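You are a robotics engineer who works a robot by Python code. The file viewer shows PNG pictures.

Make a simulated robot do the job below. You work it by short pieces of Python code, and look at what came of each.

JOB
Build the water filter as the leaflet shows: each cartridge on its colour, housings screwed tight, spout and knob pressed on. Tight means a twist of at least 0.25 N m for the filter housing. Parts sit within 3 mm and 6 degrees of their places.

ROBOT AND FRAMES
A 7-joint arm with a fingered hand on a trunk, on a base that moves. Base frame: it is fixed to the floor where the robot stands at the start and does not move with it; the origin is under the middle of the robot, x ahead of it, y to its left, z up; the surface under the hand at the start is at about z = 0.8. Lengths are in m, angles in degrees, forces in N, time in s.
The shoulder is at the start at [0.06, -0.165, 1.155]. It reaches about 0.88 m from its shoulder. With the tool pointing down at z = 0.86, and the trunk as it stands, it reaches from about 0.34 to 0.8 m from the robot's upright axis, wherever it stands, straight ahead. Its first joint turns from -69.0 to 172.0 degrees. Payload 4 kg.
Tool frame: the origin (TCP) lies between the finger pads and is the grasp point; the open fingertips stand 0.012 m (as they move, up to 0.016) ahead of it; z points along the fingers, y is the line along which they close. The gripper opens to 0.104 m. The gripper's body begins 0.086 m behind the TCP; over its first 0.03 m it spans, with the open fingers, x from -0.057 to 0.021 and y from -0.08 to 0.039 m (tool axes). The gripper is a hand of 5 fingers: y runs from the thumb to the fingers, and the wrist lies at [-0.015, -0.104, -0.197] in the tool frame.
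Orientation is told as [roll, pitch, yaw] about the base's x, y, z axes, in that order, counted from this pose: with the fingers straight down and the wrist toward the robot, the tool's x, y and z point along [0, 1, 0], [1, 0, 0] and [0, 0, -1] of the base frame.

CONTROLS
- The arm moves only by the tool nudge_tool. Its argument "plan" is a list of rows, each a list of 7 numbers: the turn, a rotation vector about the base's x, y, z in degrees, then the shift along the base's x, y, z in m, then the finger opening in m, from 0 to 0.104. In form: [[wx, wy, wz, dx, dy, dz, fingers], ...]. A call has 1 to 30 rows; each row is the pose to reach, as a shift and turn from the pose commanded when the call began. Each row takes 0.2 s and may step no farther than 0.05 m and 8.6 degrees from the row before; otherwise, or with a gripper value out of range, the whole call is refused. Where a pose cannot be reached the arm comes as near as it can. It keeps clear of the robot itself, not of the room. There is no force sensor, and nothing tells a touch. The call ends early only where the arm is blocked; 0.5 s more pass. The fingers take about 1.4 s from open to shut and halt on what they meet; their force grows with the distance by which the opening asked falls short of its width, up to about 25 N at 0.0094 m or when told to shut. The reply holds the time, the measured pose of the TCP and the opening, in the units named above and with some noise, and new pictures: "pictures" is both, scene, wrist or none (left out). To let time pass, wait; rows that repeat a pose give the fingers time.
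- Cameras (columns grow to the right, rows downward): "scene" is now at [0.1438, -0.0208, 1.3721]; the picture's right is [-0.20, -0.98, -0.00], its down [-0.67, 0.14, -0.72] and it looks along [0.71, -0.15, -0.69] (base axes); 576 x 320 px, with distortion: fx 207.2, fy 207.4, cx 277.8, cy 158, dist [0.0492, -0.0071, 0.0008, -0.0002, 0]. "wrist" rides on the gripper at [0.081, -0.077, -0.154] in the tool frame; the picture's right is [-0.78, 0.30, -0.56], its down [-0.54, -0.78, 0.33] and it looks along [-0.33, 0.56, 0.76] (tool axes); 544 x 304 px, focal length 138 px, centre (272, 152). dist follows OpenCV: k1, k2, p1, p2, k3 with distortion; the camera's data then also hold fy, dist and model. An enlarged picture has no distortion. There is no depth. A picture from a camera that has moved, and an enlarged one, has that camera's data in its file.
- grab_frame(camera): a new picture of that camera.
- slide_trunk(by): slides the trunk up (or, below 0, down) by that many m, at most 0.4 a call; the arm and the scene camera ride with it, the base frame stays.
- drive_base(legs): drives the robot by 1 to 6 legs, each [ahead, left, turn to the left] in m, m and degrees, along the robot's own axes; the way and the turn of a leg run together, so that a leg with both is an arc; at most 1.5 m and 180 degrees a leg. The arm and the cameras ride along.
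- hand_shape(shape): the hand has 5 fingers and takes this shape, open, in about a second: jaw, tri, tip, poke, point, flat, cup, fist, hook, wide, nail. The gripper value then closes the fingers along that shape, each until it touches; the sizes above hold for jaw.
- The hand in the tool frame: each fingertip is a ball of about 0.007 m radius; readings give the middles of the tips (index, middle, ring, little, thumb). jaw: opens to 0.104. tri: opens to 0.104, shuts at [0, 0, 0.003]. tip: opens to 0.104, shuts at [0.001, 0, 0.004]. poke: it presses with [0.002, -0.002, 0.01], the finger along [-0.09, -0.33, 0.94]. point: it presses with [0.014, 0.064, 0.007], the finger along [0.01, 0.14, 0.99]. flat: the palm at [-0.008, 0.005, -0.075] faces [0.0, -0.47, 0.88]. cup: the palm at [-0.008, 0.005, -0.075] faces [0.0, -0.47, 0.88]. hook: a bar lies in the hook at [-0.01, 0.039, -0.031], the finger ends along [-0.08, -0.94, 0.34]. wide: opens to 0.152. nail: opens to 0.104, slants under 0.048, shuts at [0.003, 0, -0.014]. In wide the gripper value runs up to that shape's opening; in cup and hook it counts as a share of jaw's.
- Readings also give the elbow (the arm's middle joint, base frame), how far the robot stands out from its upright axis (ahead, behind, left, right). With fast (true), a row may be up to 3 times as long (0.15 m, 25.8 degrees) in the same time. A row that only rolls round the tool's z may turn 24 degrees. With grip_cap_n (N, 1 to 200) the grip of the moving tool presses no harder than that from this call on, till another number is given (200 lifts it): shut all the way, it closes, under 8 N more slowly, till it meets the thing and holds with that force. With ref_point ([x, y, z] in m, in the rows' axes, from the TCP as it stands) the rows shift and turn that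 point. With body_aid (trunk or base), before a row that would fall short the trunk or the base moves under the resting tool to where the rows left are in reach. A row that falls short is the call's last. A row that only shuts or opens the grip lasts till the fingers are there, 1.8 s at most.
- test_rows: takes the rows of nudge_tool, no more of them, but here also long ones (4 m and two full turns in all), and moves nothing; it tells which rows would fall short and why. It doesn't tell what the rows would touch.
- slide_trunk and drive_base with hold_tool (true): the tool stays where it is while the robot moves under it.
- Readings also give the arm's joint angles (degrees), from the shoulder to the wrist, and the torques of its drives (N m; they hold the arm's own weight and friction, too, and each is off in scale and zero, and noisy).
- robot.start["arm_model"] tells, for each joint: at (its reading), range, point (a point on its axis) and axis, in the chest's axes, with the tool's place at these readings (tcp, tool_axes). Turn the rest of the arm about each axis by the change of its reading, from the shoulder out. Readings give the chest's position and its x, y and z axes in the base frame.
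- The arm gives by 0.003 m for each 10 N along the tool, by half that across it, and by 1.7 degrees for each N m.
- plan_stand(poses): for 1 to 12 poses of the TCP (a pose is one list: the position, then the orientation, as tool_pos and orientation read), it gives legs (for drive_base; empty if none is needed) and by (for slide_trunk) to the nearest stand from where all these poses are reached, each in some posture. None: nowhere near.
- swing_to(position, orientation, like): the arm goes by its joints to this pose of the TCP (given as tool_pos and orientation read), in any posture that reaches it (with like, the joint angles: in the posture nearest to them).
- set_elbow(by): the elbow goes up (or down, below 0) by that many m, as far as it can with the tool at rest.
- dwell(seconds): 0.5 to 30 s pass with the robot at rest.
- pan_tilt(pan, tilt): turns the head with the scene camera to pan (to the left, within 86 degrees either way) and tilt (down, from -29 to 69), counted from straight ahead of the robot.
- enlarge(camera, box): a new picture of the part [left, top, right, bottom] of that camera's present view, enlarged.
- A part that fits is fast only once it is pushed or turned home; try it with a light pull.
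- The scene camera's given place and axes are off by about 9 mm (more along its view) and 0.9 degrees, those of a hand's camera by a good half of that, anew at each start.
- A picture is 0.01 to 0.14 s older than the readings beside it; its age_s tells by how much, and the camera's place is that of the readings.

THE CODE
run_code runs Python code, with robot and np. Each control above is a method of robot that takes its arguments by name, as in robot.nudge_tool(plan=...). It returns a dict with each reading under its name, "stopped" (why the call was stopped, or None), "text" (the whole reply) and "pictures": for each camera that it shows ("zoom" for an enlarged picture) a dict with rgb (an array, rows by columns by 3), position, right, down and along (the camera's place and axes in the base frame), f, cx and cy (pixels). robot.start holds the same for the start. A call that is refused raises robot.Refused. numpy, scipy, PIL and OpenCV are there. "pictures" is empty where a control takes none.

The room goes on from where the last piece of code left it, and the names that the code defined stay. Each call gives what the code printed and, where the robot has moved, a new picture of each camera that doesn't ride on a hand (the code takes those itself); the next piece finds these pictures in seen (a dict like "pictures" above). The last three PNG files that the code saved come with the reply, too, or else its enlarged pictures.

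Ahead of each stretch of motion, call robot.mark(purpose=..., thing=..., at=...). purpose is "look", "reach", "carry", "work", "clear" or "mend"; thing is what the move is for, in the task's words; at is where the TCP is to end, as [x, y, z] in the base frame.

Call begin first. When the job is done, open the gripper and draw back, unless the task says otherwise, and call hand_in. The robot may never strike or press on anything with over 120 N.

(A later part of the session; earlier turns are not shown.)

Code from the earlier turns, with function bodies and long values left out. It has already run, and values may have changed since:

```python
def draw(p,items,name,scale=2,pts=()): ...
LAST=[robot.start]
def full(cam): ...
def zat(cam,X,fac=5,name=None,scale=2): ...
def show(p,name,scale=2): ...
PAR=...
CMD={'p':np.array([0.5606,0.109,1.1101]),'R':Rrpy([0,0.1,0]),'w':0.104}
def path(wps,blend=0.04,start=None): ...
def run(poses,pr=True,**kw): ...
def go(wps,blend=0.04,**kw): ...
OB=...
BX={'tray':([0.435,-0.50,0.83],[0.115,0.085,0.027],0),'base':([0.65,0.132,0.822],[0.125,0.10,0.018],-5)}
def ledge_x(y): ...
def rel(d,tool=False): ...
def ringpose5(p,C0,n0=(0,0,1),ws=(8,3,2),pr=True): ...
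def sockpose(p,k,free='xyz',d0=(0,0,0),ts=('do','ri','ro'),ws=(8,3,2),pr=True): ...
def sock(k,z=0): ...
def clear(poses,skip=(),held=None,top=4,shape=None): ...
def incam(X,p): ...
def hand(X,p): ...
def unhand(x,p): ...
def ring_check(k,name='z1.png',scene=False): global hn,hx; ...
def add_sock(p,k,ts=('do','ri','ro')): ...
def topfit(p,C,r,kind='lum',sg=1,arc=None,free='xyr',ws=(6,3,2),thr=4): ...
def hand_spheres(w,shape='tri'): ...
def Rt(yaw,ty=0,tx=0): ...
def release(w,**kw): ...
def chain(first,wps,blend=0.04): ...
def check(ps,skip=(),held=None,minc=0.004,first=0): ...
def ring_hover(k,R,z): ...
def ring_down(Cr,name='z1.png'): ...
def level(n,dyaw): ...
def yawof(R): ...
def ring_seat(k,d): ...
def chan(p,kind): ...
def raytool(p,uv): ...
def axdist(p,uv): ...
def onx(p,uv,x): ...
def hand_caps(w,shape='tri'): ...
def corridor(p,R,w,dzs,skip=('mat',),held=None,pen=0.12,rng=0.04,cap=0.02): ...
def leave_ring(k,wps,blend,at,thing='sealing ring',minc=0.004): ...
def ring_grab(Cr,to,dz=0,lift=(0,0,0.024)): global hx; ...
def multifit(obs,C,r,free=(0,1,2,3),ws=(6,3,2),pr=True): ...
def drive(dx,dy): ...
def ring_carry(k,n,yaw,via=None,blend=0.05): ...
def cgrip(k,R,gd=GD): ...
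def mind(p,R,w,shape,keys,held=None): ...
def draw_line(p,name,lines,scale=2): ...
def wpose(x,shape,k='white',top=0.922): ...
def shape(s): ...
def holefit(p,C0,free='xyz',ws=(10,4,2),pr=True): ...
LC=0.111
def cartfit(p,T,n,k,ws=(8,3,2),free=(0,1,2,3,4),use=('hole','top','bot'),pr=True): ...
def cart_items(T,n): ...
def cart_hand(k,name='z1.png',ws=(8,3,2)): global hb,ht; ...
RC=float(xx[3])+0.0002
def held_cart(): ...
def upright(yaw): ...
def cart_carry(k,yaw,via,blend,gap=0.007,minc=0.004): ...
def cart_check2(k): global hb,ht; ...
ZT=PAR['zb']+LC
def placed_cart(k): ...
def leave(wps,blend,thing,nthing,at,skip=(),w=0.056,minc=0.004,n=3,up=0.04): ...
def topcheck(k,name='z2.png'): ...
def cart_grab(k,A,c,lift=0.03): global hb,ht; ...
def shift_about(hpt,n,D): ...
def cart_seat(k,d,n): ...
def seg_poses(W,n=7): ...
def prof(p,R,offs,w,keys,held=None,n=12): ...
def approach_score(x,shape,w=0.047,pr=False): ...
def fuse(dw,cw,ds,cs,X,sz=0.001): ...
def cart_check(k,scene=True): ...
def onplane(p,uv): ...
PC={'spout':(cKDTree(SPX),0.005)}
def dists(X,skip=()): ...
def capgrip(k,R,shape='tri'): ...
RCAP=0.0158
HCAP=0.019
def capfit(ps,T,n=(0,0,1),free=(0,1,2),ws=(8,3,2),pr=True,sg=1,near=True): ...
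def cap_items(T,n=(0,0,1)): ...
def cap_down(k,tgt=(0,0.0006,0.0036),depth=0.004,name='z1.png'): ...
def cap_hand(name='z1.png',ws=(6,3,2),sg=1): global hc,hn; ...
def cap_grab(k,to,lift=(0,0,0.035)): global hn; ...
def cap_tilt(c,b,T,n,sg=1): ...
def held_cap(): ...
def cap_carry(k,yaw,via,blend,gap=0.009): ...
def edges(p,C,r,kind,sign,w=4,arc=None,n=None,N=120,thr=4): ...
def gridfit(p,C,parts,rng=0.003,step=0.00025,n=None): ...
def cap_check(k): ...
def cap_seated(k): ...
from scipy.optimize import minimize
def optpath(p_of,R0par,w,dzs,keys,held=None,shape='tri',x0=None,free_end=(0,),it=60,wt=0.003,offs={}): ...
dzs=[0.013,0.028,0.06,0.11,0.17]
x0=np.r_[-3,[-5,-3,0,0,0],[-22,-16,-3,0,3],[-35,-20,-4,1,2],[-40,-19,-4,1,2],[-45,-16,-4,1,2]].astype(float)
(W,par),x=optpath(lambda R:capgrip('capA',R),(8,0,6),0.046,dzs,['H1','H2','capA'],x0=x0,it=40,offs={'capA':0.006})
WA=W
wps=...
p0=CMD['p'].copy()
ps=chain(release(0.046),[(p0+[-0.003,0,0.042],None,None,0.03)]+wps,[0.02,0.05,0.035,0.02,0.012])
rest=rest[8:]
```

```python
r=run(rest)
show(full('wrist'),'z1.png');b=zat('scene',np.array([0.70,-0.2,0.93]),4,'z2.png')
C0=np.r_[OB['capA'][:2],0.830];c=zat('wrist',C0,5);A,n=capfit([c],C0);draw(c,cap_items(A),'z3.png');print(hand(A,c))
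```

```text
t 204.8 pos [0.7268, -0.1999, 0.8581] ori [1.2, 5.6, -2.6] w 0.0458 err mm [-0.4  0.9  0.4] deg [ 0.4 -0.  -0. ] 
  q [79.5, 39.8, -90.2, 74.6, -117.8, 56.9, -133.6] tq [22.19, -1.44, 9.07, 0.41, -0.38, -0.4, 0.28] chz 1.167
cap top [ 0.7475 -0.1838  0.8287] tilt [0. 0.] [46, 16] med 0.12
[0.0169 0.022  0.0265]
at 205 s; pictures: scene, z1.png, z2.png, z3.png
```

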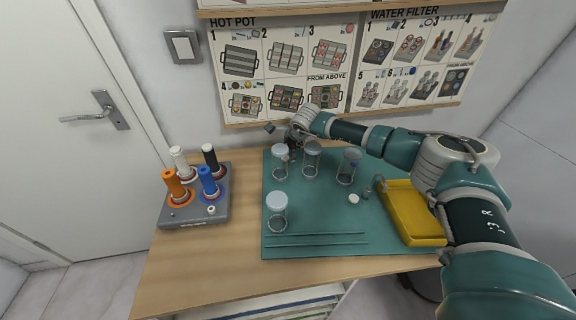

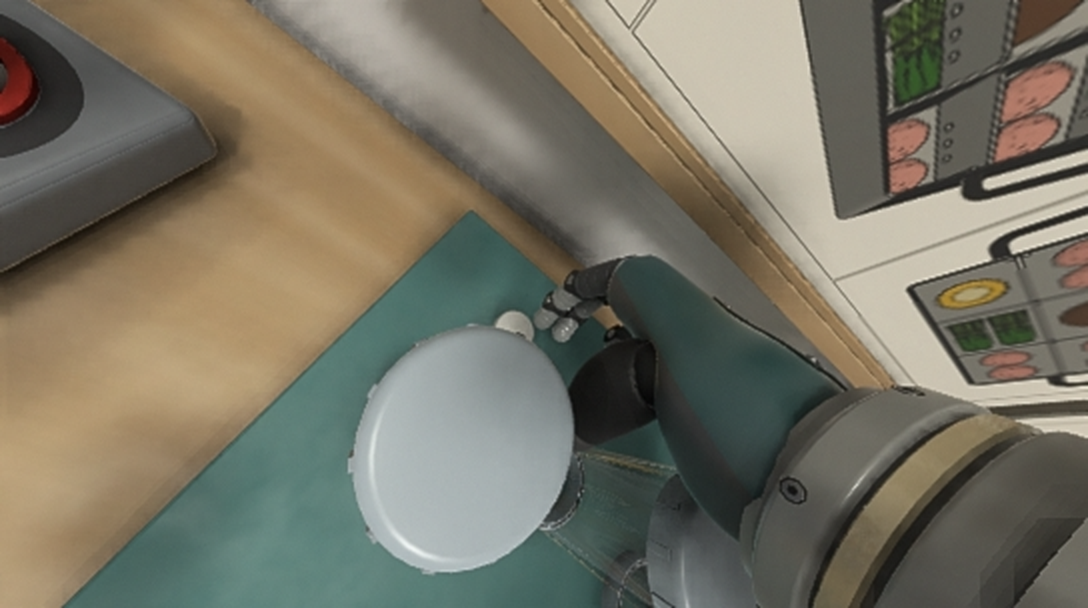

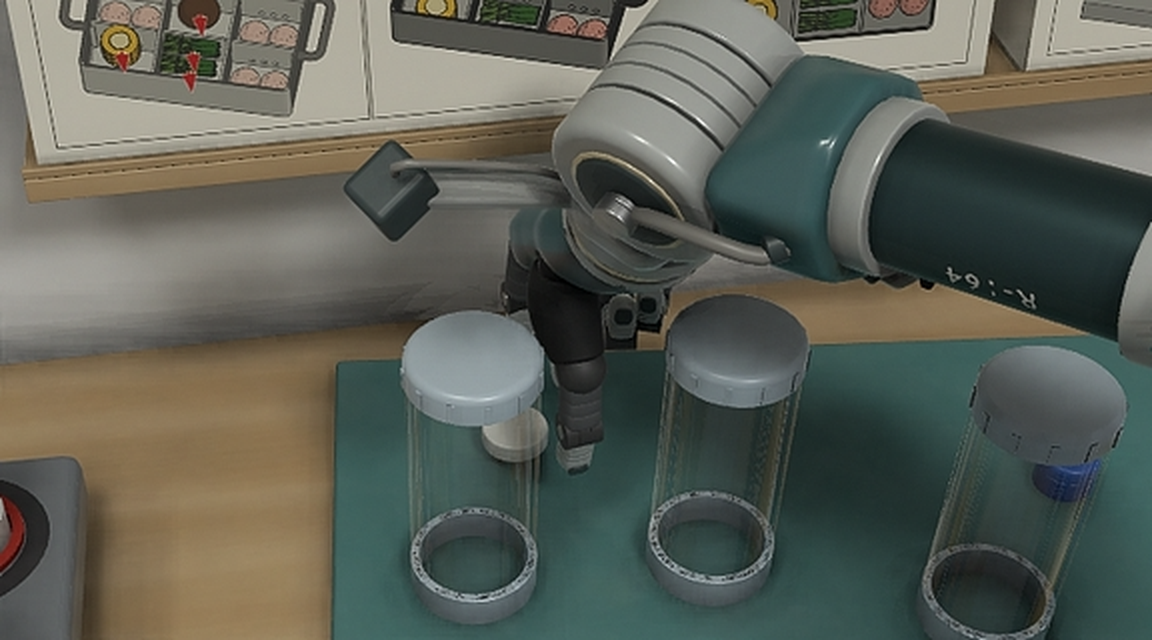

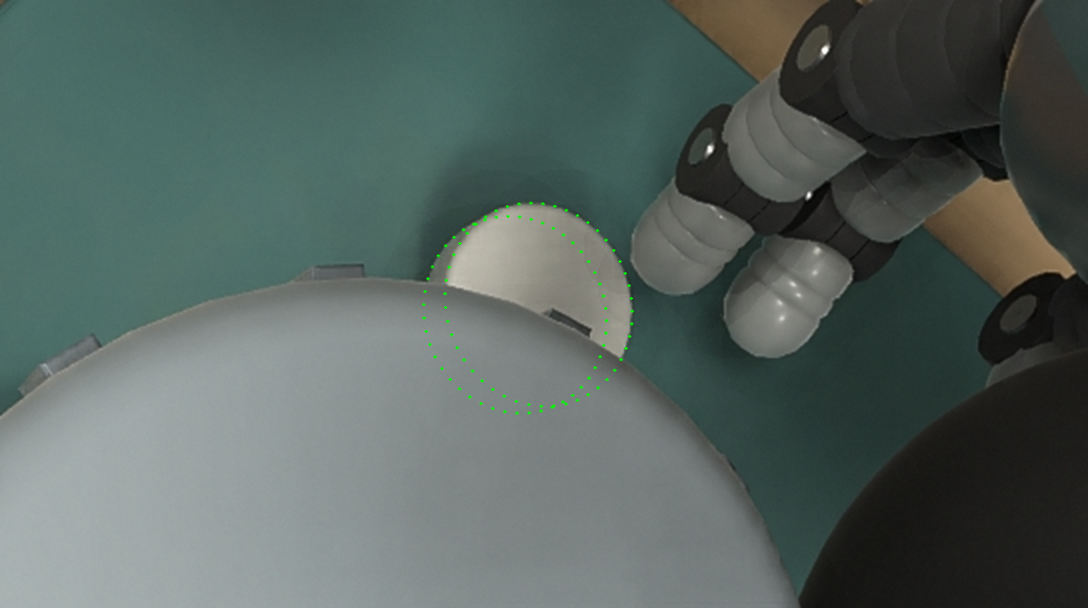

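```python
A,n=capfit([c],np.r_[A[:2],0.8292],free=(0,1))
Ac=CMD['p']+CMD['R']@hand(A,c);print(Ac)
R=Rt(3,0,5);g=Ac-[0,0,0.0044]-R@[0,0.0006,0.0036];print(g,clear([(g,R,0.046)],skip=('mat',)))
ps=path([(g+[-0.001,-0.009,0.014],Rt(0,1,5.5),None,0.012),(g,R,None,0.007)],0.004)
for p_,R_,w_ in ps: print(p_.round(4),clear([(p_,R_,w_)],top=4))
r=run(ps);print(r['fingertips'])
show(full('wrist'),'z1.png');b=zat('scene',Ac,10,'z2.png')
```

```text
cap top [ 0.7473 -0.1836  0.8292] tilt [0. 0.] [46, 16] med 0.12
[ 0.7471 -0.1842  0.8299]
[ 0.7468 -0.1842  0.8292] [('capA', (0.0029, 0)), ('H1', (0.0091, 0)), ('H2', (0.0136, 0)), ('ledge', (0.0226, 0))]
[ 0.734  -0.198   0.8524] [('capA', (0.008, 0)), ('H2', (0.0112, 0)), ('ledge', (0.0113, 0)), ('H1', (0.0159, 0))]
[ 0.7426 -0.1945  0.8457] [('capA', (0.0048, 0)), ('ledge', (0.0119, 0)), ('H2', (0.0139, 0)), ('H1', (0.0185, 0))]
[ 0.746  -0.191   0.8397] [('capA', (0.0047, 0)), ('mat', (0.0141, 0)), ('ledge', (0.0147, 0)), ('H1', (0.016, 0))]
[ 0.7464 -0.1874  0.8341] [('capA', (0.0041, 0)), ('mat', (0.0086, 0)), ('H1', (0.0121, 0)), ('H2', (0.0147, 0))]
[ 0.7468 -0.1842  0.8292] [('capA', (0.0029, 0)), ('mat', (0.0039, 0)), ('H1', (0.0091, 0)), ('H2', (0.0136, 0))]
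t 206.3 pos [0.7477, -0.1837, 0.8283] ori [0.1, 5.0, 2.9] w 0.0458 err mm [ 0.9  0.5 -0.9] deg [ 0.1  0.  -0.1] 
  q [77.2, 34.9, -90.6, 66.9, -116.5, 51.7, -141.4] tq [22.47, -0.23, 8.57, 1.41, -0.35, -0.64, 0.21] chz 1.167
[[0.0088, 0.0298, 0.0041], [-0.009, 0.0294, 0.0039], [-0.0244, -0.0079, -0.056], [-0.036, -0.0082, -0.0626], [0.0013, -0.0313, 0.0036]]
at 206 s; pictures: scene, z1.png, z2.png
```

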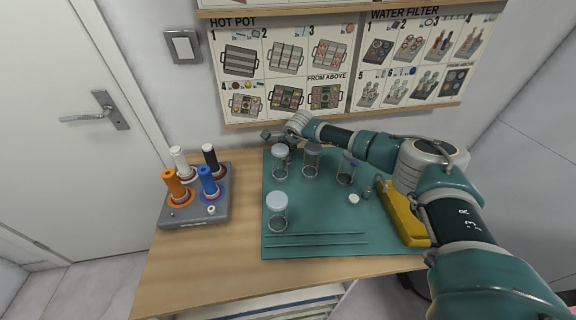

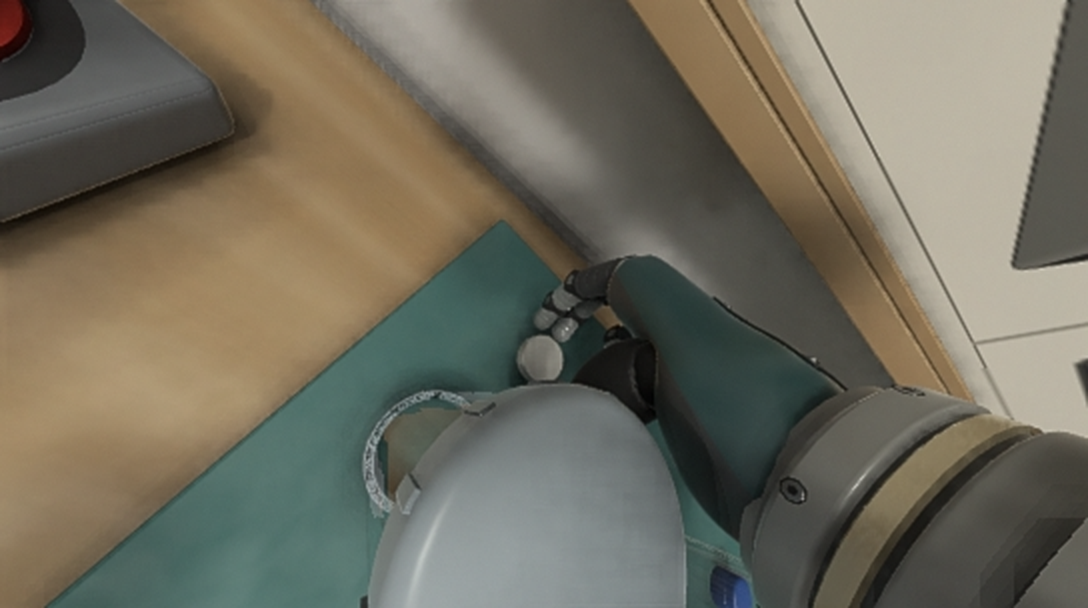

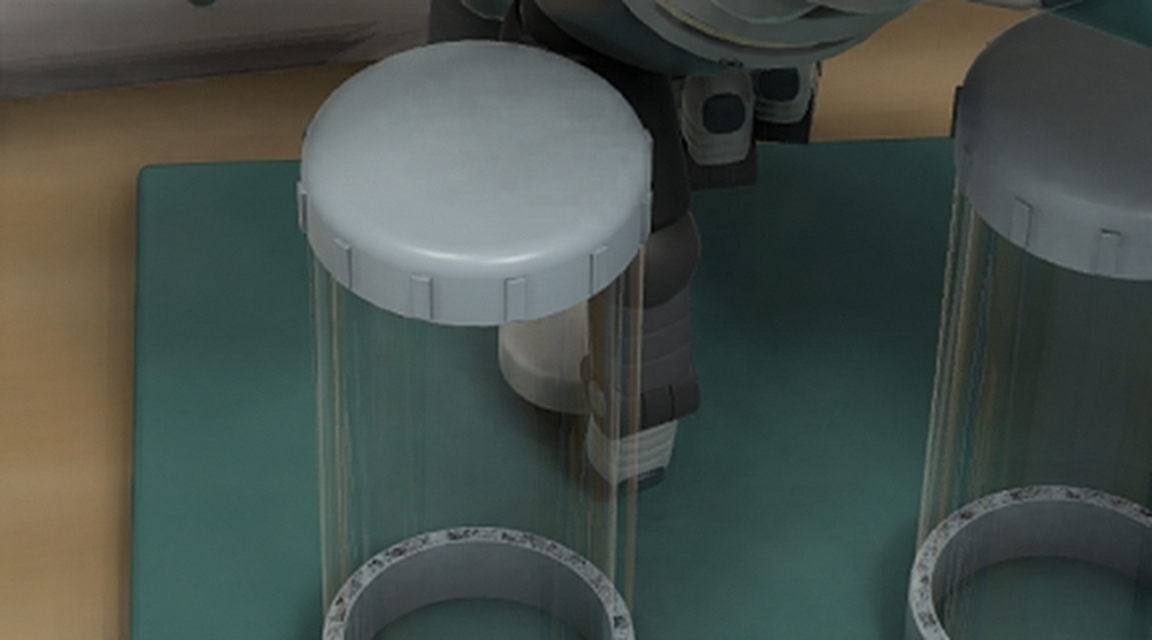

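```python
c=zat('wrist',Ac,5);A,n=capfit([c],Ac);print(hand(A,c));draw(c,cap_items(A),'z1.png')
hc=hand(A,c);hn=CMD['R'].T@[0,0,1]
# way out with the cap, fingers shut
outw=[(g+[-0.002,-0.008,0.014],Rt(0,1,5.5),None,0.015),(WA[2][0],WA[2][1],None,0.02),(WA[3][0],WA[3][1],None,0.025),(WA[4][0],WA[4][1],None,0.035),(WA[5][0],WA[5][1])]
for p_,R_,w_ in path(outw,0.008): print(p_.round(3),clear([(p_,R_,0.025)],skip=('capA',),held=held_cap(),top=3))
```

```text
cap top [ 0.7483 -0.1824  0.829 ] tilt [0. 0.] [53, 47] med 0.15
[0.0001 0.0016 0.0002]
[ 0.746 -0.189  0.837] [('mat', (0.007, 0)), ('H1', (0.0135, 0)), ('H2', (0.0158, 0))]
[ 0.736 -0.196  0.85 ] [('H2', (0.0115, 0)), ('ledge', (0.0118, 0)), ('H1', (0.0187, 0))]
[ 0.725 -0.202  0.866] [('ledge', (0.0122, 0)), ('H1', (0.0166, 0)), ('H2', (0.0177, 0))]
[ 0.717 -0.205  0.889] [('H2', (0.0165, 0)), ('H1', (0.0168, 0)), ('ledge', (0.019, 0))]
[ 0.712 -0.205  0.921] [('H1', (0.0174, 0)), ('H2', (0.0188, 0)), ('ledge', (0.0202, 0))]
[ 0.709 -0.204  0.957] [('H1', (0.0221, 0)), ('ledge', (0.0235, 0)), ('H2', (0.0236, 0))]
[ 0.708 -0.204  0.988] [('ledge', (0.0282, 0)), ('H1', (0.0392, 0)), ('H2', (0.0415, 0))]
[ 0.707 -0.203  1.   ] [('ledge', (0.0304, 0)), ('H1', (0.0475, 0)), ('H2', (0.0504, 0))]
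at 206 s; pictures: z1.png
```

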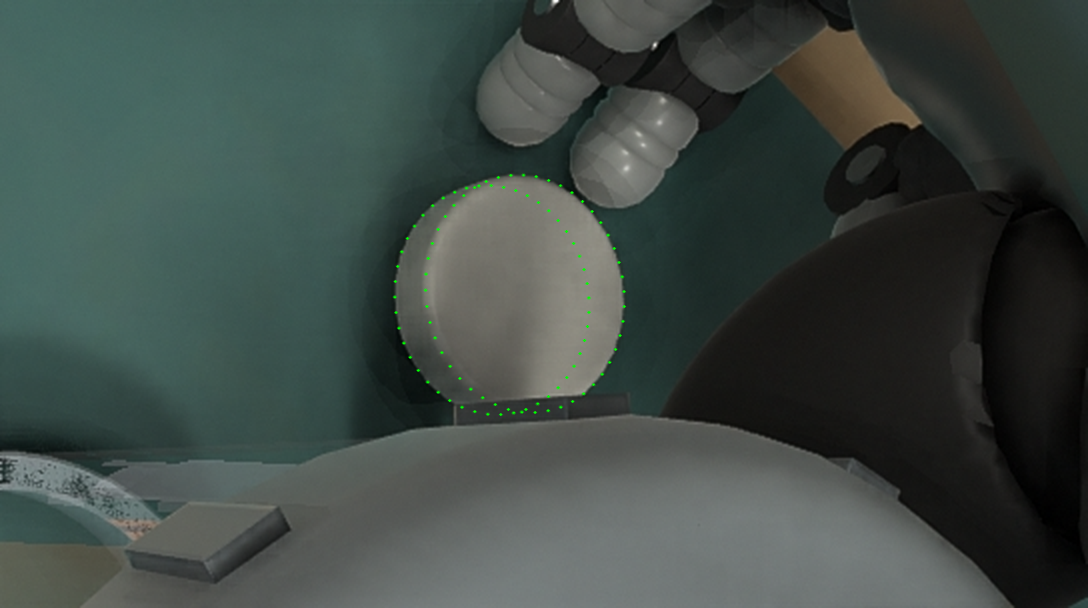

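```python
r=run([(rel([0,0,-0.001]),CMD['R'],0.040),(rel([0,0,-0.001]),CMD['R'],0.0)],grip_cap_n=7);print(r['fingertips']);OB.pop('capA');hn=CMD['R'].T@[0,0,1]
robot.mark(purpose='carry',thing='cartridge cap',at=list(map(float,sock('orange',0.96))))
ps=path(outw,0.008);r=run(ps[:5]);print(r['fingertips']);c,T,n=cap_hand();show(full('wrist'),'z2.png')
```

```text
t 207.7 pos [0.7461, -0.1835, 0.8273] ori [0.1, 5.0, 2.8] w 0.0264 err mm [-0.7  0.7 -0.9] deg [ 0.1  0.  -0.2] 
  q [77.1, 34.8, -90.6, 66.8, -116.5, 51.6, -141.4] tq [22.24, -0.86, 8.45, 0.54, -0.23, -0.54, 0.23] chz 1.1669
[[0.009, 0.02, 0.0035], [-0.0088, 0.0203, 0.0039], [-0.024, -0.0062, -0.0569], [-0.036, -0.0081, -0.0641], [0.0004, -0.0209, 0.0031]]
t 209.3 pos [0.7127, -0.2031, 0.9202] ori [1.8, 4.5, -2.7] w 0.0248 err mm [0.2 1.6 0.1] deg [0.4 0.  0.2] 
  q [84.4, 44.3, -88.1, 82.5, -115.9, 62.7, -132.4] tq [21.32, -0.91, 9.67, 0.07, -0.18, -0.44, 0.19] chz 1.1669
[[0.0081, 0.0188, 0.0044], [-0.0087, 0.0193, 0.0042], [-0.0249, -0.0055, -0.0651], [-0.0366, -0.0061, -0.0699], [0.0004, -0.0209, 0.0031]]
cap top [ 0.7102 -0.2032  0.9207] tilt [ 0.8 -1.7] [56, 38] med 0.25
in hand [ 0.0005 -0.0015 -0.001 ] [ 0.003  -0.068  -0.9977]
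at 209 s; pictures: scene, z1.png, z2.png
```

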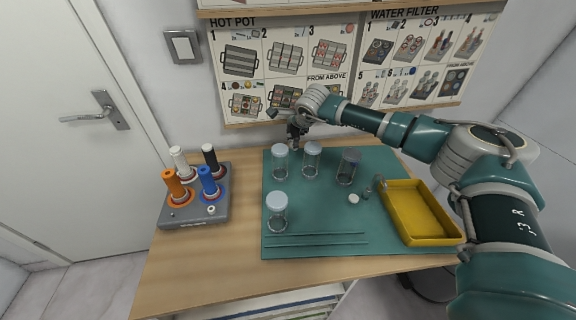

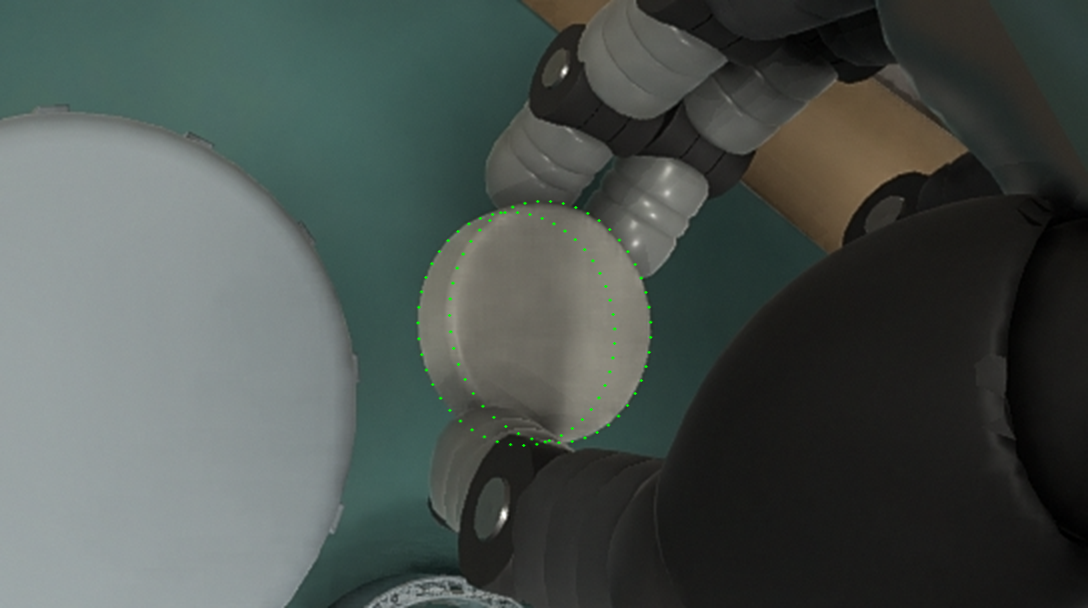

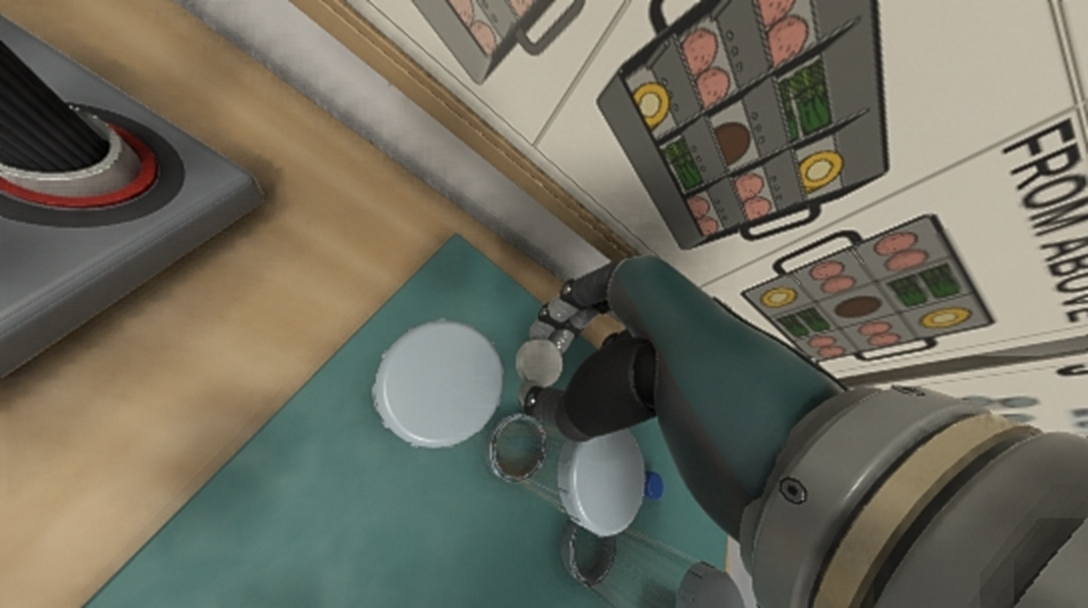

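```python
def cap_check(k,rng=0.0012):
    c=zat('wrist',sock(k,ZT-0.015),4.2);b=zat('scene',sock(k,ZT+0.008),10)
    S=sockpose(c,k,pr=False);H0=np.r_[S[:2],S[2]-PAR['hr']+LC-0.0007];T=unhand(hc,c);n=unhand(hc+hn,c)-T
    T2,q0=gridfit(c,T,[(-0.0007,RCAP-0.0002,(95,265),1),(-0.0094,RCAP,(-85,85),1)],rng=0.0015,n=n)
    H,q1=gridfit(c,H0,[(0,PAR['r_ch'],(-60,60),1),(0,RC-0.0002,(-120,70),1)],rng=rng)
    dw=T2-n*HCAP-H
    Hb,q2=gridfit(b,sock(k,ZT-0.0007),[(0,PAR['r_ch'],(-100,100),1),(0,RC-0.0002,(-100,130),1)],rng=0.0025)
    Tb,q3=gridfit(b,Hb+T2-H,[(-0.0007,RCAP-0.0002,(95,240),1),(-0.0094,RCAP,(-30,90),1)],rng=0.0025,n=n)
    ds=Tb-n*HCAP-Hb;f=fuse(dw,c,ds,b,H)
    print('stub end - hole mm: wrist',(dw*1e3).round(1),'scene',(ds*1e3).round(1),'fused',(f*1e3).round(1),'| moved in hand',((T2-T)*1e3).round(1),'hole-socket',((H-H0)*1e3).round(1),(q0,q1,q2,q3))
    draw(c,cap_items(T2,n)+[(H,0.0071),(H,RC)],'z1.png');draw(b,cap_items(Tb,n)+[(Hb,0.0071),(Hb,RC),(Tb-n*HCAP,0.006,n)],'z2.png');return f
cap_carry('orange',-5,lambda p,R:[((0.706,-0.203,1.0),None),((0.64,0.08,1.008),R)],[0.035,0.06,0.02])
d=cap_check('orange');print(LAST[0]['fingertips'])
```

```text
14 rows: every row is in reach | [('c_orange', (0.009, 13)), ('H1', (0.0177, 0)), ('H2', (0.0194, 0)), ('ledge', (0.0206, 0))]
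t 213.0 pos [0.6366, 0.1842, 0.9774] ori [0.6, 4.0, -4.9] w 0.0238 err mm [ 1.7  1.9 -0.7] deg [0.4 0.1 0.2] 
  q [92.4, -4.6, -90.3, 70.3, -120.2, 84.3, -98.3] tq [21.6, -1.24, 7.94, 0.07, -0.56, -0.17, 0.23] chz 1.167
stub end - hole mm: wrist [-0.2  1.   9.6] scene [-1.3  0.3  9.6] fused [-0.2  0.7  8.8] | moved in hand [0.5 0.8 0. ] hole-socket [0.9 1.2 0. ] (np.float64(2.06), np.float64(1.27), np.float64(2.46), np.float64(2.24))
[[0.0089, 0.0184, 0.0041], [-0.0105, 0.0177, 0.0046], [-0.0252, -0.0052, -0.066], [-0.0377, -0.005, -0.0702], [0.0018, -0.0206, 0.0035]]
at 213 s; pictures: scene, z1.png, z2.png
```

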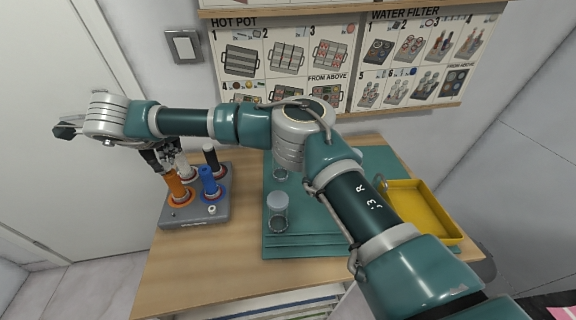

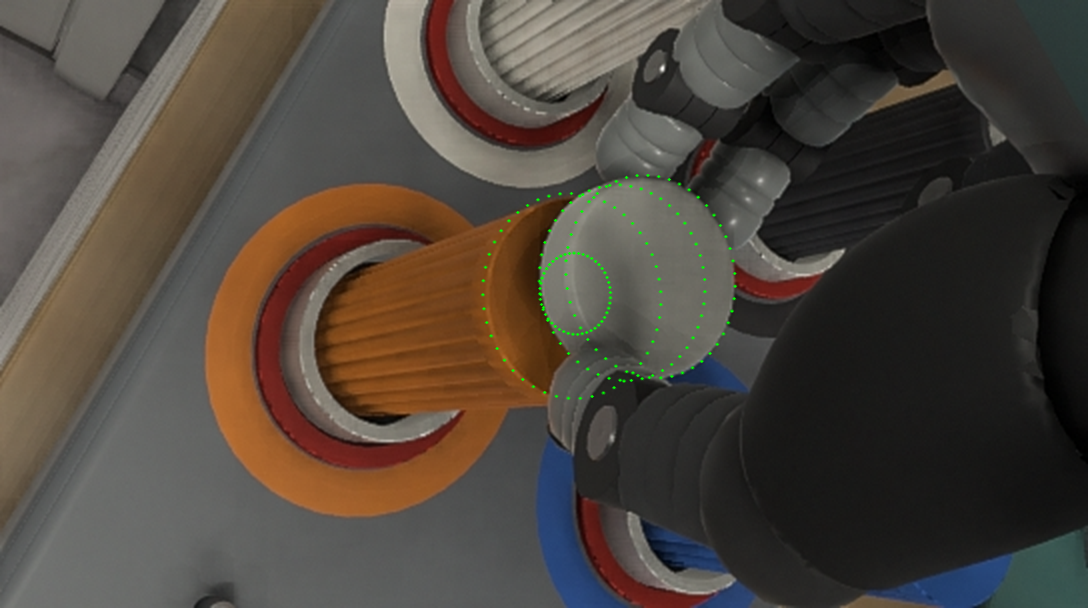

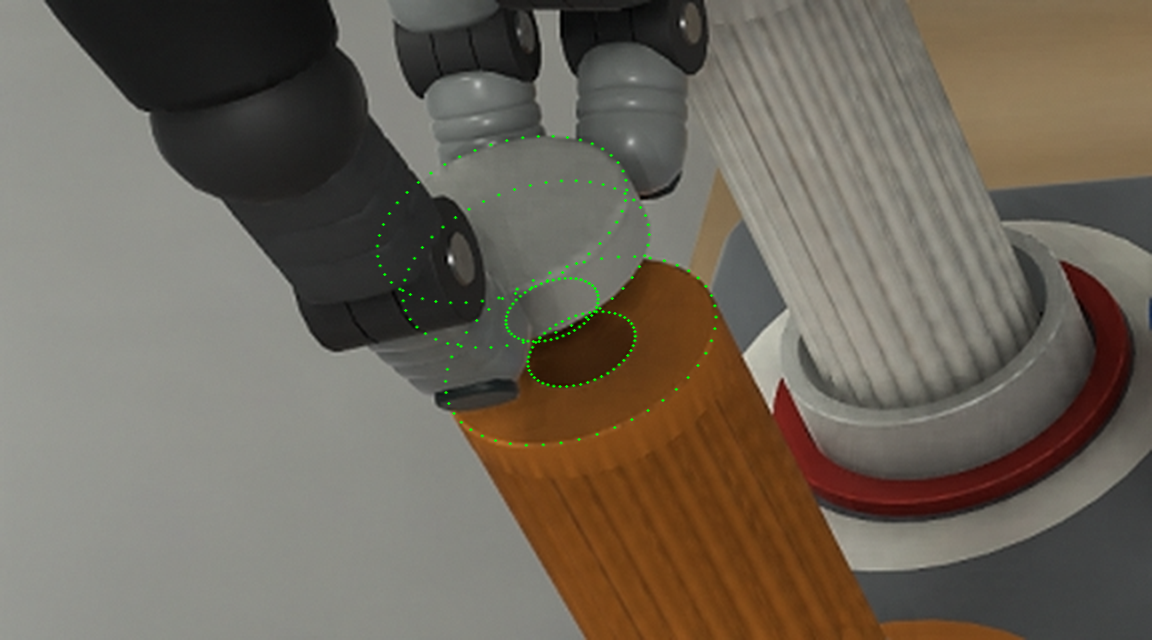

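```python
k='orange';c=zat('wrist',sock(k,ZT-0.015),4.2);b=zat('scene',sock(k,ZT+0.008),10)
S=sockpose(c,k,pr=False);H0=np.r_[S[:2],S[2]-PAR['hr']+LC-0.0007];H,q=gridfit(c,H0,[(0,RC-0.0002,(-100,70),1)],rng=0.001);print((H-H0)*1e3,q)
d=fuse(np.array([0.0007,0.0022,0.0096])-(H-H0),c,np.array([-0.0013,0.0003,0.0096]),b,H0);print(d*1e3)
if np.hypot(*d[:2])<0.003:
    robot.mark(purpose='carry',thing='cartridge cap',at=list(map(float,rel([-d[0],-d[1],-d[2]-0.008]))))
    r=go([(rel([-d[0],-d[1],-d[2]+0.003]),None,None,0.006),(rel([-d[0],-d[1],-d[2]-0.008]),None,None,0.004)],0.002)
    print(r['fingertips']);zat('wrist',sock(k,ZT-0.015),4.2,'z1.png');zat('scene',sock(k,ZT+0.004),10,'z2.png')
```

```text
[ 0.7489 -0.04    0.    ] 1.38
[0.4808 1.3142 7.8658]
t 214.2 pos [0.6363, 0.1816, 0.9639] ori [0.6, 3.9, -5.1] w 0.0237 err mm [1.9 0.6 1.7] deg [ 0.4 -0.  -0. ] 
  q [91.3, -4.2, -91.4, 70.8, -121.2, 83.2, -97.5] tq [19.38, -1.77, 7.09, -0.64, -0.21, -0.04, 0.15] chz 1.1673
[[0.0089, 0.0184, 0.0041], [-0.0099, 0.0179, 0.0024], [-0.0252, -0.0052, -0.066], [-0.0377, -0.005, -0.0702], [0.0018, -0.0206, 0.0035]]
at 215 s; pictures: scene, z1.png, z2.png
```

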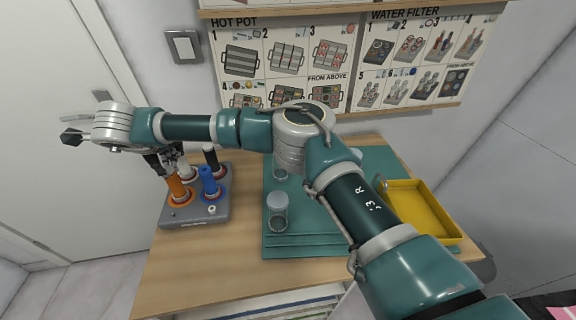

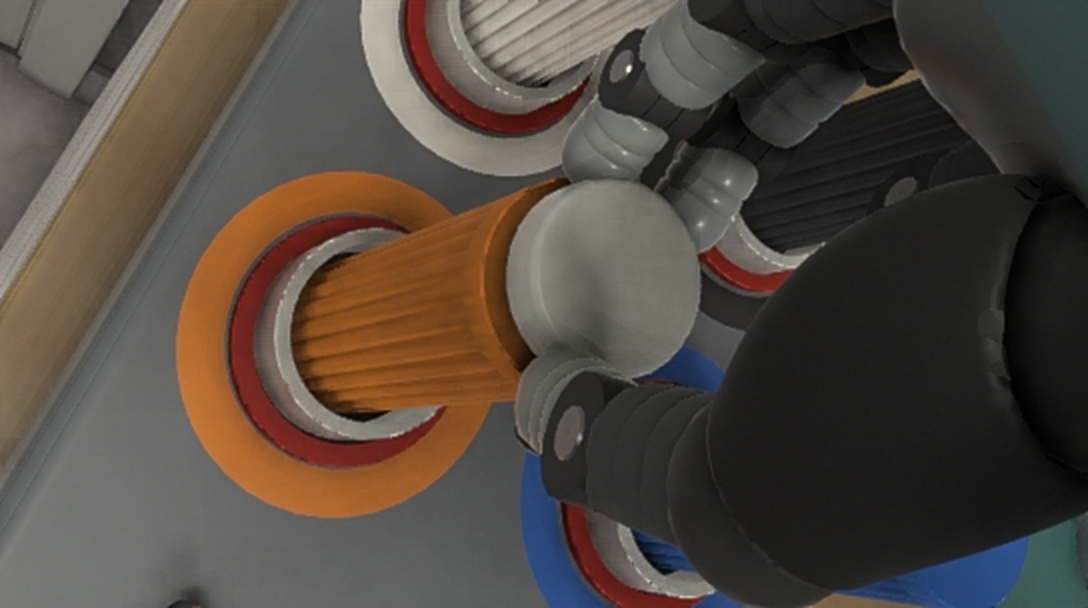

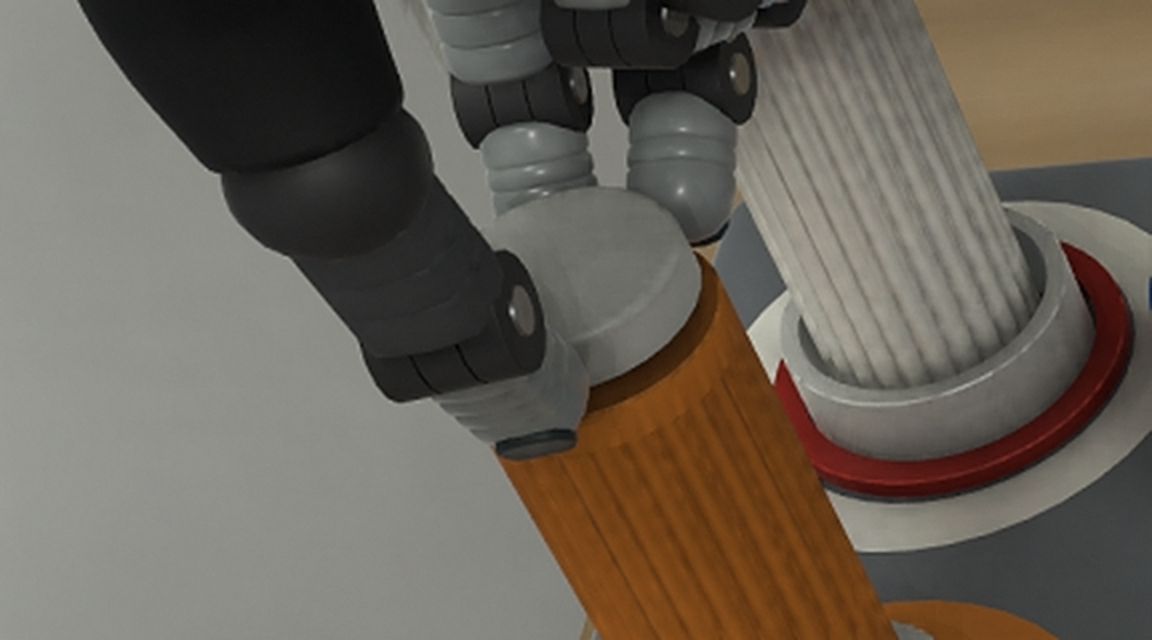

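```python
OB['c_orange'][4]=0.9605
for shp,tys in (('tri',(-12,-8,0)),('tip',(-35,-30,-25,-20,-15))):
    res=[]
    for yaw in range(-90,31,10):
      for ty in tys:
        for tx in (-6,0,6):
            R=Rt(yaw,ty,tx);g=capgrip('capC',R,shp);cl=clear([(g,R,0.044),(g+[0,0,0.03],R,0.044)],skip=('capC','mat'),top=2,shape=shp);res.append((cl[0][1][0],yaw,ty,tx,cl))
    res.sort(key=lambda x:-x[0])
    for x in res[:8]: print(shp,x)
```

```text
tri (-0.0006, 10, -12, 6, [('spout', (-0.0006, 0)), ('H3', (0.0071, 0))])
tri (-0.0007, 20, -12, 6, [('spout', (-0.0007, 0)), ('H3', (0.0058, 0))])
tri (-0.001, -60, -12, -6, [('holder', (-0.001, 0)), ('spout', (0.0, 1))])
tri (-0.0013, -70, -12, -6, [('spoutfoot', (-0.0013, 0)), ('holder', (-0.0013, 0))])
tri (-0.0016, -90, -8, -6, [('H2', (-0.0016, 0)), ('spout', (-0.0011, 1))])
tri (-0.0016, -90, 0, -6, [('spoutfoot', (-0.0016, 0)), ('holder', (-0.0007, 0))])
tri (-0.002, -80, 0, -6, [('spout', (-0.002, 1)), ('spoutfoot', (-0.0018, 0))])
tri (-0.0022, -80, -8, -6, [('spoutfoot', (-0.0022, 0)), ('spout', (-0.0017, 1))])
tip (0.0206, 30, -35, 0, [('H3', (0.0206, 1)), ('spout', (0.021, 1))])
tip (0.0204, 10, -35, 0, [('H3', (0.0204, 0)), ('spout', (0.0204, 1))])
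tip (0.02, 20, -35, 0, [('H3', (0.02, 0)), ('spout', (0.0205, 1))])
tip (0.0199, 0, -35, -6, [('H3', (0.0199, 1)), ('spout', (0.0204, 1))])
tip (0.0196, 10, -35, -6, [('spout', (0.0196, 1)), ('H3', (0.0215, 0))])
tip (0.0191, 0, -35, 0, [('H3', (0.0191, 1)), ('spout', (0.0206, 1))])
tip (0.0181, 20, -35, -6, [('spout', (0.0181, 1)), ('H3', (0.0243, 1))])
tip (0.0171, 30, -35, -6, [('spout', (0.0171, 1)), ('holder', (0.0218, 0))])
at 215 s; pictures: none, as the robot has not moved
```

```python
RC_=Rt(5,-30,0);gC=capgrip('capC',RC_,'tip')
for o in corridor(gC,RC_,0.044,[0.03,0.06,0.1,0.14],skip=('capC','mat')) if False else []: print(o)
p0=CMD['p'].copy()
ps=chain(release(0.046),[(p0+[0,0,0.036],None,None,0.03),((0.622,0.145,1.006),Rt(-3,-3,3))],[0.02])
check(ps,first=2)
robot.mark(purpose='clear',thing='cartridge cap',at=list(map(float,ps[-1][0])));run(ps)
cap_seated('orange')
robot.mark(purpose='reach',thing='cartridge cap',at=list(map(float,gC)))
r=shape('tip');print(r['fingertips'],r['width'])
print([ (a.round(3),b.round(3),rr) for a,b,rr in hand_caps(0.104,'tip')][:16])
```

```text
5 rows: every row is in reach | [('c_orange', (0.0232, 0)), ('c_white', (0.0465, 0)), ('c_blue', (0.0539, 2)), ('c_black', (0.0723, 2))]
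t 217.8 pos [0.622, 0.1446, 1.0074] ori [-2.8, 3.2, -3.1] w 0.0444 err mm [ 0.  -0.4  1.4] deg [ 0.2  0.2 -0.1] 
  q [96.1, 1.3, -90.1, 79.2, -118.1, 88.1, -99.8] tq [21.5, -1.71, 9.17, -0.57, -0.49, -0.06, 0.18] chz 1.1672
cap - seat mm [ 0.6  0.8 -0.6] [-0.7  1.9  9.4] [ 1.4 -0.   9.4]
[[0.0011, 0.0575, 0.0018], [-0.0092, -0.0029, -0.0436], [-0.0258, -0.0065, -0.0562], [-0.0355, -0.0075, -0.062], [-0.0002, -0.0586, 0.0019]] 0.0939
[(array([0.003, 0.058, 0.004]), array([ 0.003,  0.059, -0.014]), 0.0078), (array([ 0.003,  0.059, -0.014]), array([ 0.003,  0.055, -0.038]), 0.0098), (array([ 0.003,  0.055, -0.038]), array([ 0.003,  0.021, -0.08 ]), 0.0105), (array([-0.011,  0.021, -0.08 ]), array([-0.011,  0.022, -0.038]), 0.011), (array([-0.011,  0.022, -0.038]), array([-0.011, -0.002, -0.04 ]), 0.0098), (array([-0.011, -0.002, -0.04 ]), array([-0.011, -0.008, -0.058]), 0.008), (array([-0.028,  0.021, -0.08 ]), array([-0.028,  0.022, -0.038]), 0.011), (array([-0.028,  0.022, -0.038]), array([-0.028, -0.002, -0.04 ]), 0.0098), (array([-0.028, -0.002, -0.04 ]), array([-0.028, -0.008, -0.058]), 0.008), (array([-0.046,  0.021, -0.088]), array([-0.046,  0.022, -0.046]), 0.011), (array([-0.046,  0.022, -0.046]), array([-0.046, -0.002, -0.048]), 0.0098), (array([-0.046, -0.002, -0.048]), array([-0.046, -0.008, -0.066]), 0.008), (array([ 0.   , -0.057,  0.003]), array([ 0.001, -0.064, -0.021]), 0.0085), (array([ 0.001, -0.064, -0.021]), array([ 0.001, -0.049, -0.05 ]), 0.0115), (array([ 0.001, -0.042, -0.063]), array([ 0.   , -0.025, -0.09 ]), 0.0165), (array([ 0.006,  0.016, -0.09 ]), array([ 0.006, -0.015, -0.106]), 0.0155)]
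at 219 s; pictures: scene, z1.png, z2.png
```

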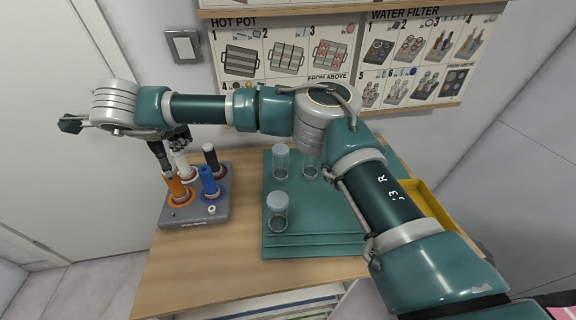

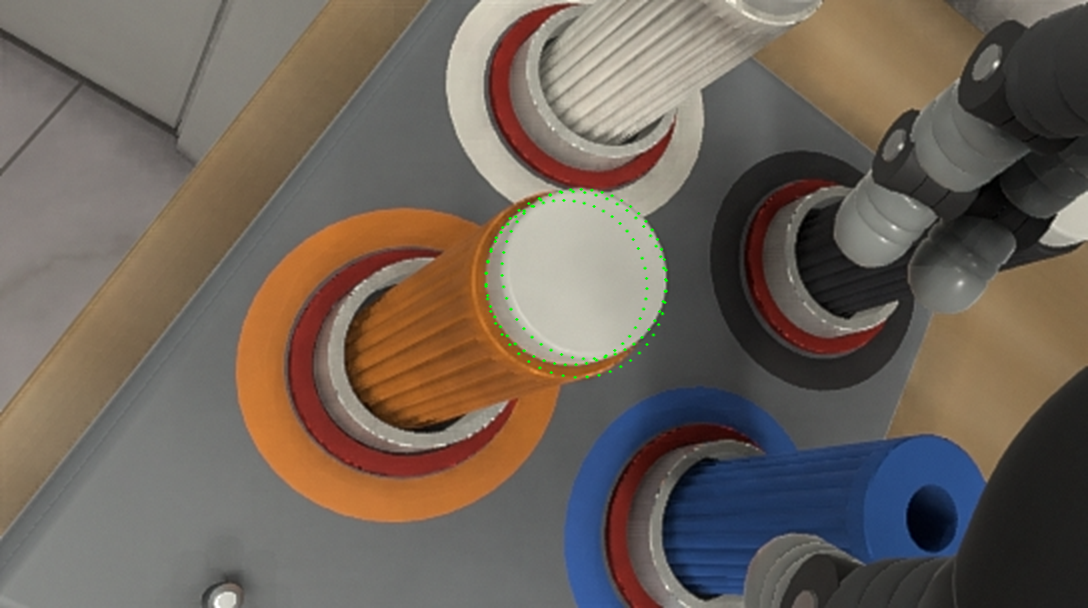

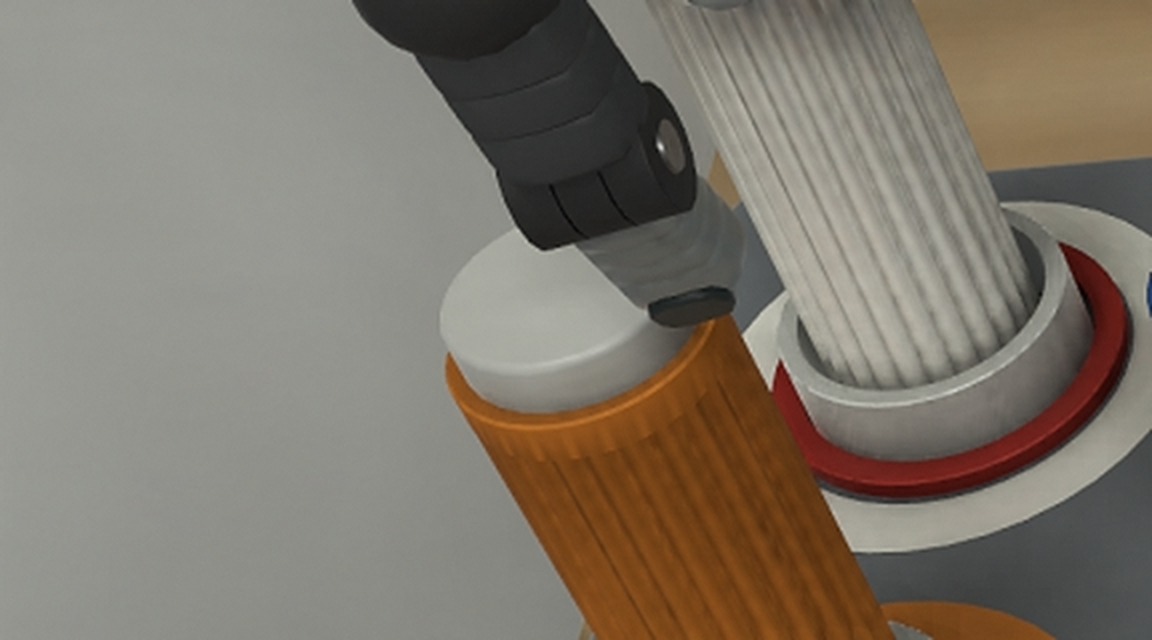

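```python
dzs=[0.014,0.03,0.07,0.12,0.17]
x0=np.r_[0,[0,0,0,0,0],[0,3,0,0,0],[-5,15,0,0,0],[-5,25,0,0,0],[-5,35,0,0,0]].astype(float)
(W,par),x=optpath(lambda R:capgrip('capC',R,'tip'),(5,-30,0),0.044,dzs,['H2','H3','H4','capC','spout','spoutfoot','holder'],x0=x0,it=40,offs={'capC':0.014},shape='tip',wt=0.006)
print(par,x[1:].reshape(-1,5).round(1))
for pp,RR in seg_poses(W,2): print(pp.round(3),clear([(pp,RR,0.044)],skip=('mat',),top=4))
WC=W
```

```text
[  4.0621 -30.       0.    ] [[-2.5 14.5 -0.2 -0.7 -1. ]
 [-4.1 15.2 -0.4 -1.  -1.4]
 [-4.7 15.4 -0.5 -1.1 -1.5]
 [-5.  15.5 -0.6 -1.2 -1.6]
 [-4.9 15.7 -0.6 -1.2 -1.6]]
[ 0.518 -0.353  0.83 ] [('capC', (0.0026, 0)), ('spout', (0.0153, 0)), ('H3', (0.0202, 0)), ('spoutfoot', (0.0295, 0))]
[ 0.517 -0.346  0.837] [('capC', (0.0046, 0)), ('H3', (0.0226, 0)), ('spout', (0.0229, 0)), ('spoutfoot', (0.0397, 0))]
[ 0.516 -0.339  0.844] [('capC', (0.0095, 0)), ('H3', (0.0251, 0)), ('spout', (0.0304, 0)), ('spoutfoot', (0.0484, 0))]
[ 0.515 -0.338  0.852] [('capC', (0.0146, 0)), ('H3', (0.0262, 0)), ('spout', (0.0307, 0)), ('spoutfoot', (0.0491, 0))]
[ 0.514 -0.338  0.86 ] [('capC', (0.021, 0)), ('H3', (0.0273, 0)), ('spout', (0.0308, 0)), ('spoutfoot', (0.0494, 0))]
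[ 0.514 -0.338  0.88 ] [('H3', (0.0277, 0)), ('spout', (0.0294, 0)), ('capC', (0.0396, 0)), ('spoutfoot', (0.0526, 0))]
[ 0.513 -0.338  0.9  ] [('H3', (0.0295, 0)), ('spout', (0.0346, 0)), ('capC', (0.059, 0)), ('spoutfoot', (0.0617, 0))]
[ 0.513 -0.338  0.925] [('H3', (0.0296, 0)), ('spout', (0.0397, 0)), ('spoutfoot', (0.0784, 0)), ('H4', (0.0814, 0))]
[ 0.513 -0.338  0.95 ] [('H3', (0.0297, 0)), ('spout', (0.0383, 0)), ('H2', (0.0934, 0)), ('spoutfoot', (0.0984, 0))]
[ 0.513 -0.338  0.975] [('H3', (0.0365, 0)), ('spout', (0.0447, 0)), ('H2', (0.1042, 0)), ('H4', (0.1195, 0))]
[ 0.513 -0.337  1.   ] [('H3', (0.0536, 0)), ('spout', (0.0596, 0)), ('H2', (0.1162, 0)), ('H4', (0.1409, 0))]
at 219 s; pictures: none, as the robot has not moved
```

```python
RC_=Rt(4,-30,0);gC=capgrip('capC',RC_,'tip')
ps=path([((0.585,0.03,1.01),Rt(-1,-10,2),0.07),(gC+[-0.004,0.016,0.165],RC_,0.044),(gC+[-0.003,0.012,0.07],RC_),(gC+[-0.001,0.006,0.028],RC_,None,0.02)],[0.05,0.07,0.02])
check(ps);r=run(ps);print(r['fingertips'])
C0=np.r_[OB['capC'][:2],0.830];c=zat('wrist',C0,5);A,n=capfit([c],C0);draw(c,cap_items(A),'z1.png');show(full('wrist'),'z2.png');print(hand(A,c))
zat('scene',C0+[0,0,0.04],5,'z3.png')
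```

```text
17 rows: every row is in reach | [('capC', (0.0179, 16)), ('spout', (0.0206, 16)), ('H3', (0.0217, 16)), ('mat', (0.034, 16))]
t 225.1 pos [0.5187, -0.345, 0.857] ori [-29.5, 0.0, 3.7] w 0.0448 err mm [ 1.7  2.1 -0.7] deg [ 0.5  0.  -0.3] 
  q [86.4, 73.0, -112.3, 124.2, -155.2, 71.6, -122.3] tq [12.35, -1.7, 7.64, 1.62, -0.69, 0.16, 0.36] chz 1.1695
[[0.0002, 0.0291, 0.0039], [-0.0093, -0.0041, -0.0464], [-0.0252, -0.0072, -0.056], [-0.0371, -0.0075, -0.0617], [-0.0001, -0.0308, 0.0028]]
cap top [ 0.5198 -0.3554  0.8297] tilt [0. 0.] [56, 56] med 0.13
[0.0063 0.0017 0.0296]
at 225 s; pictures: scene, z1.png, z2.png, z3.png
```

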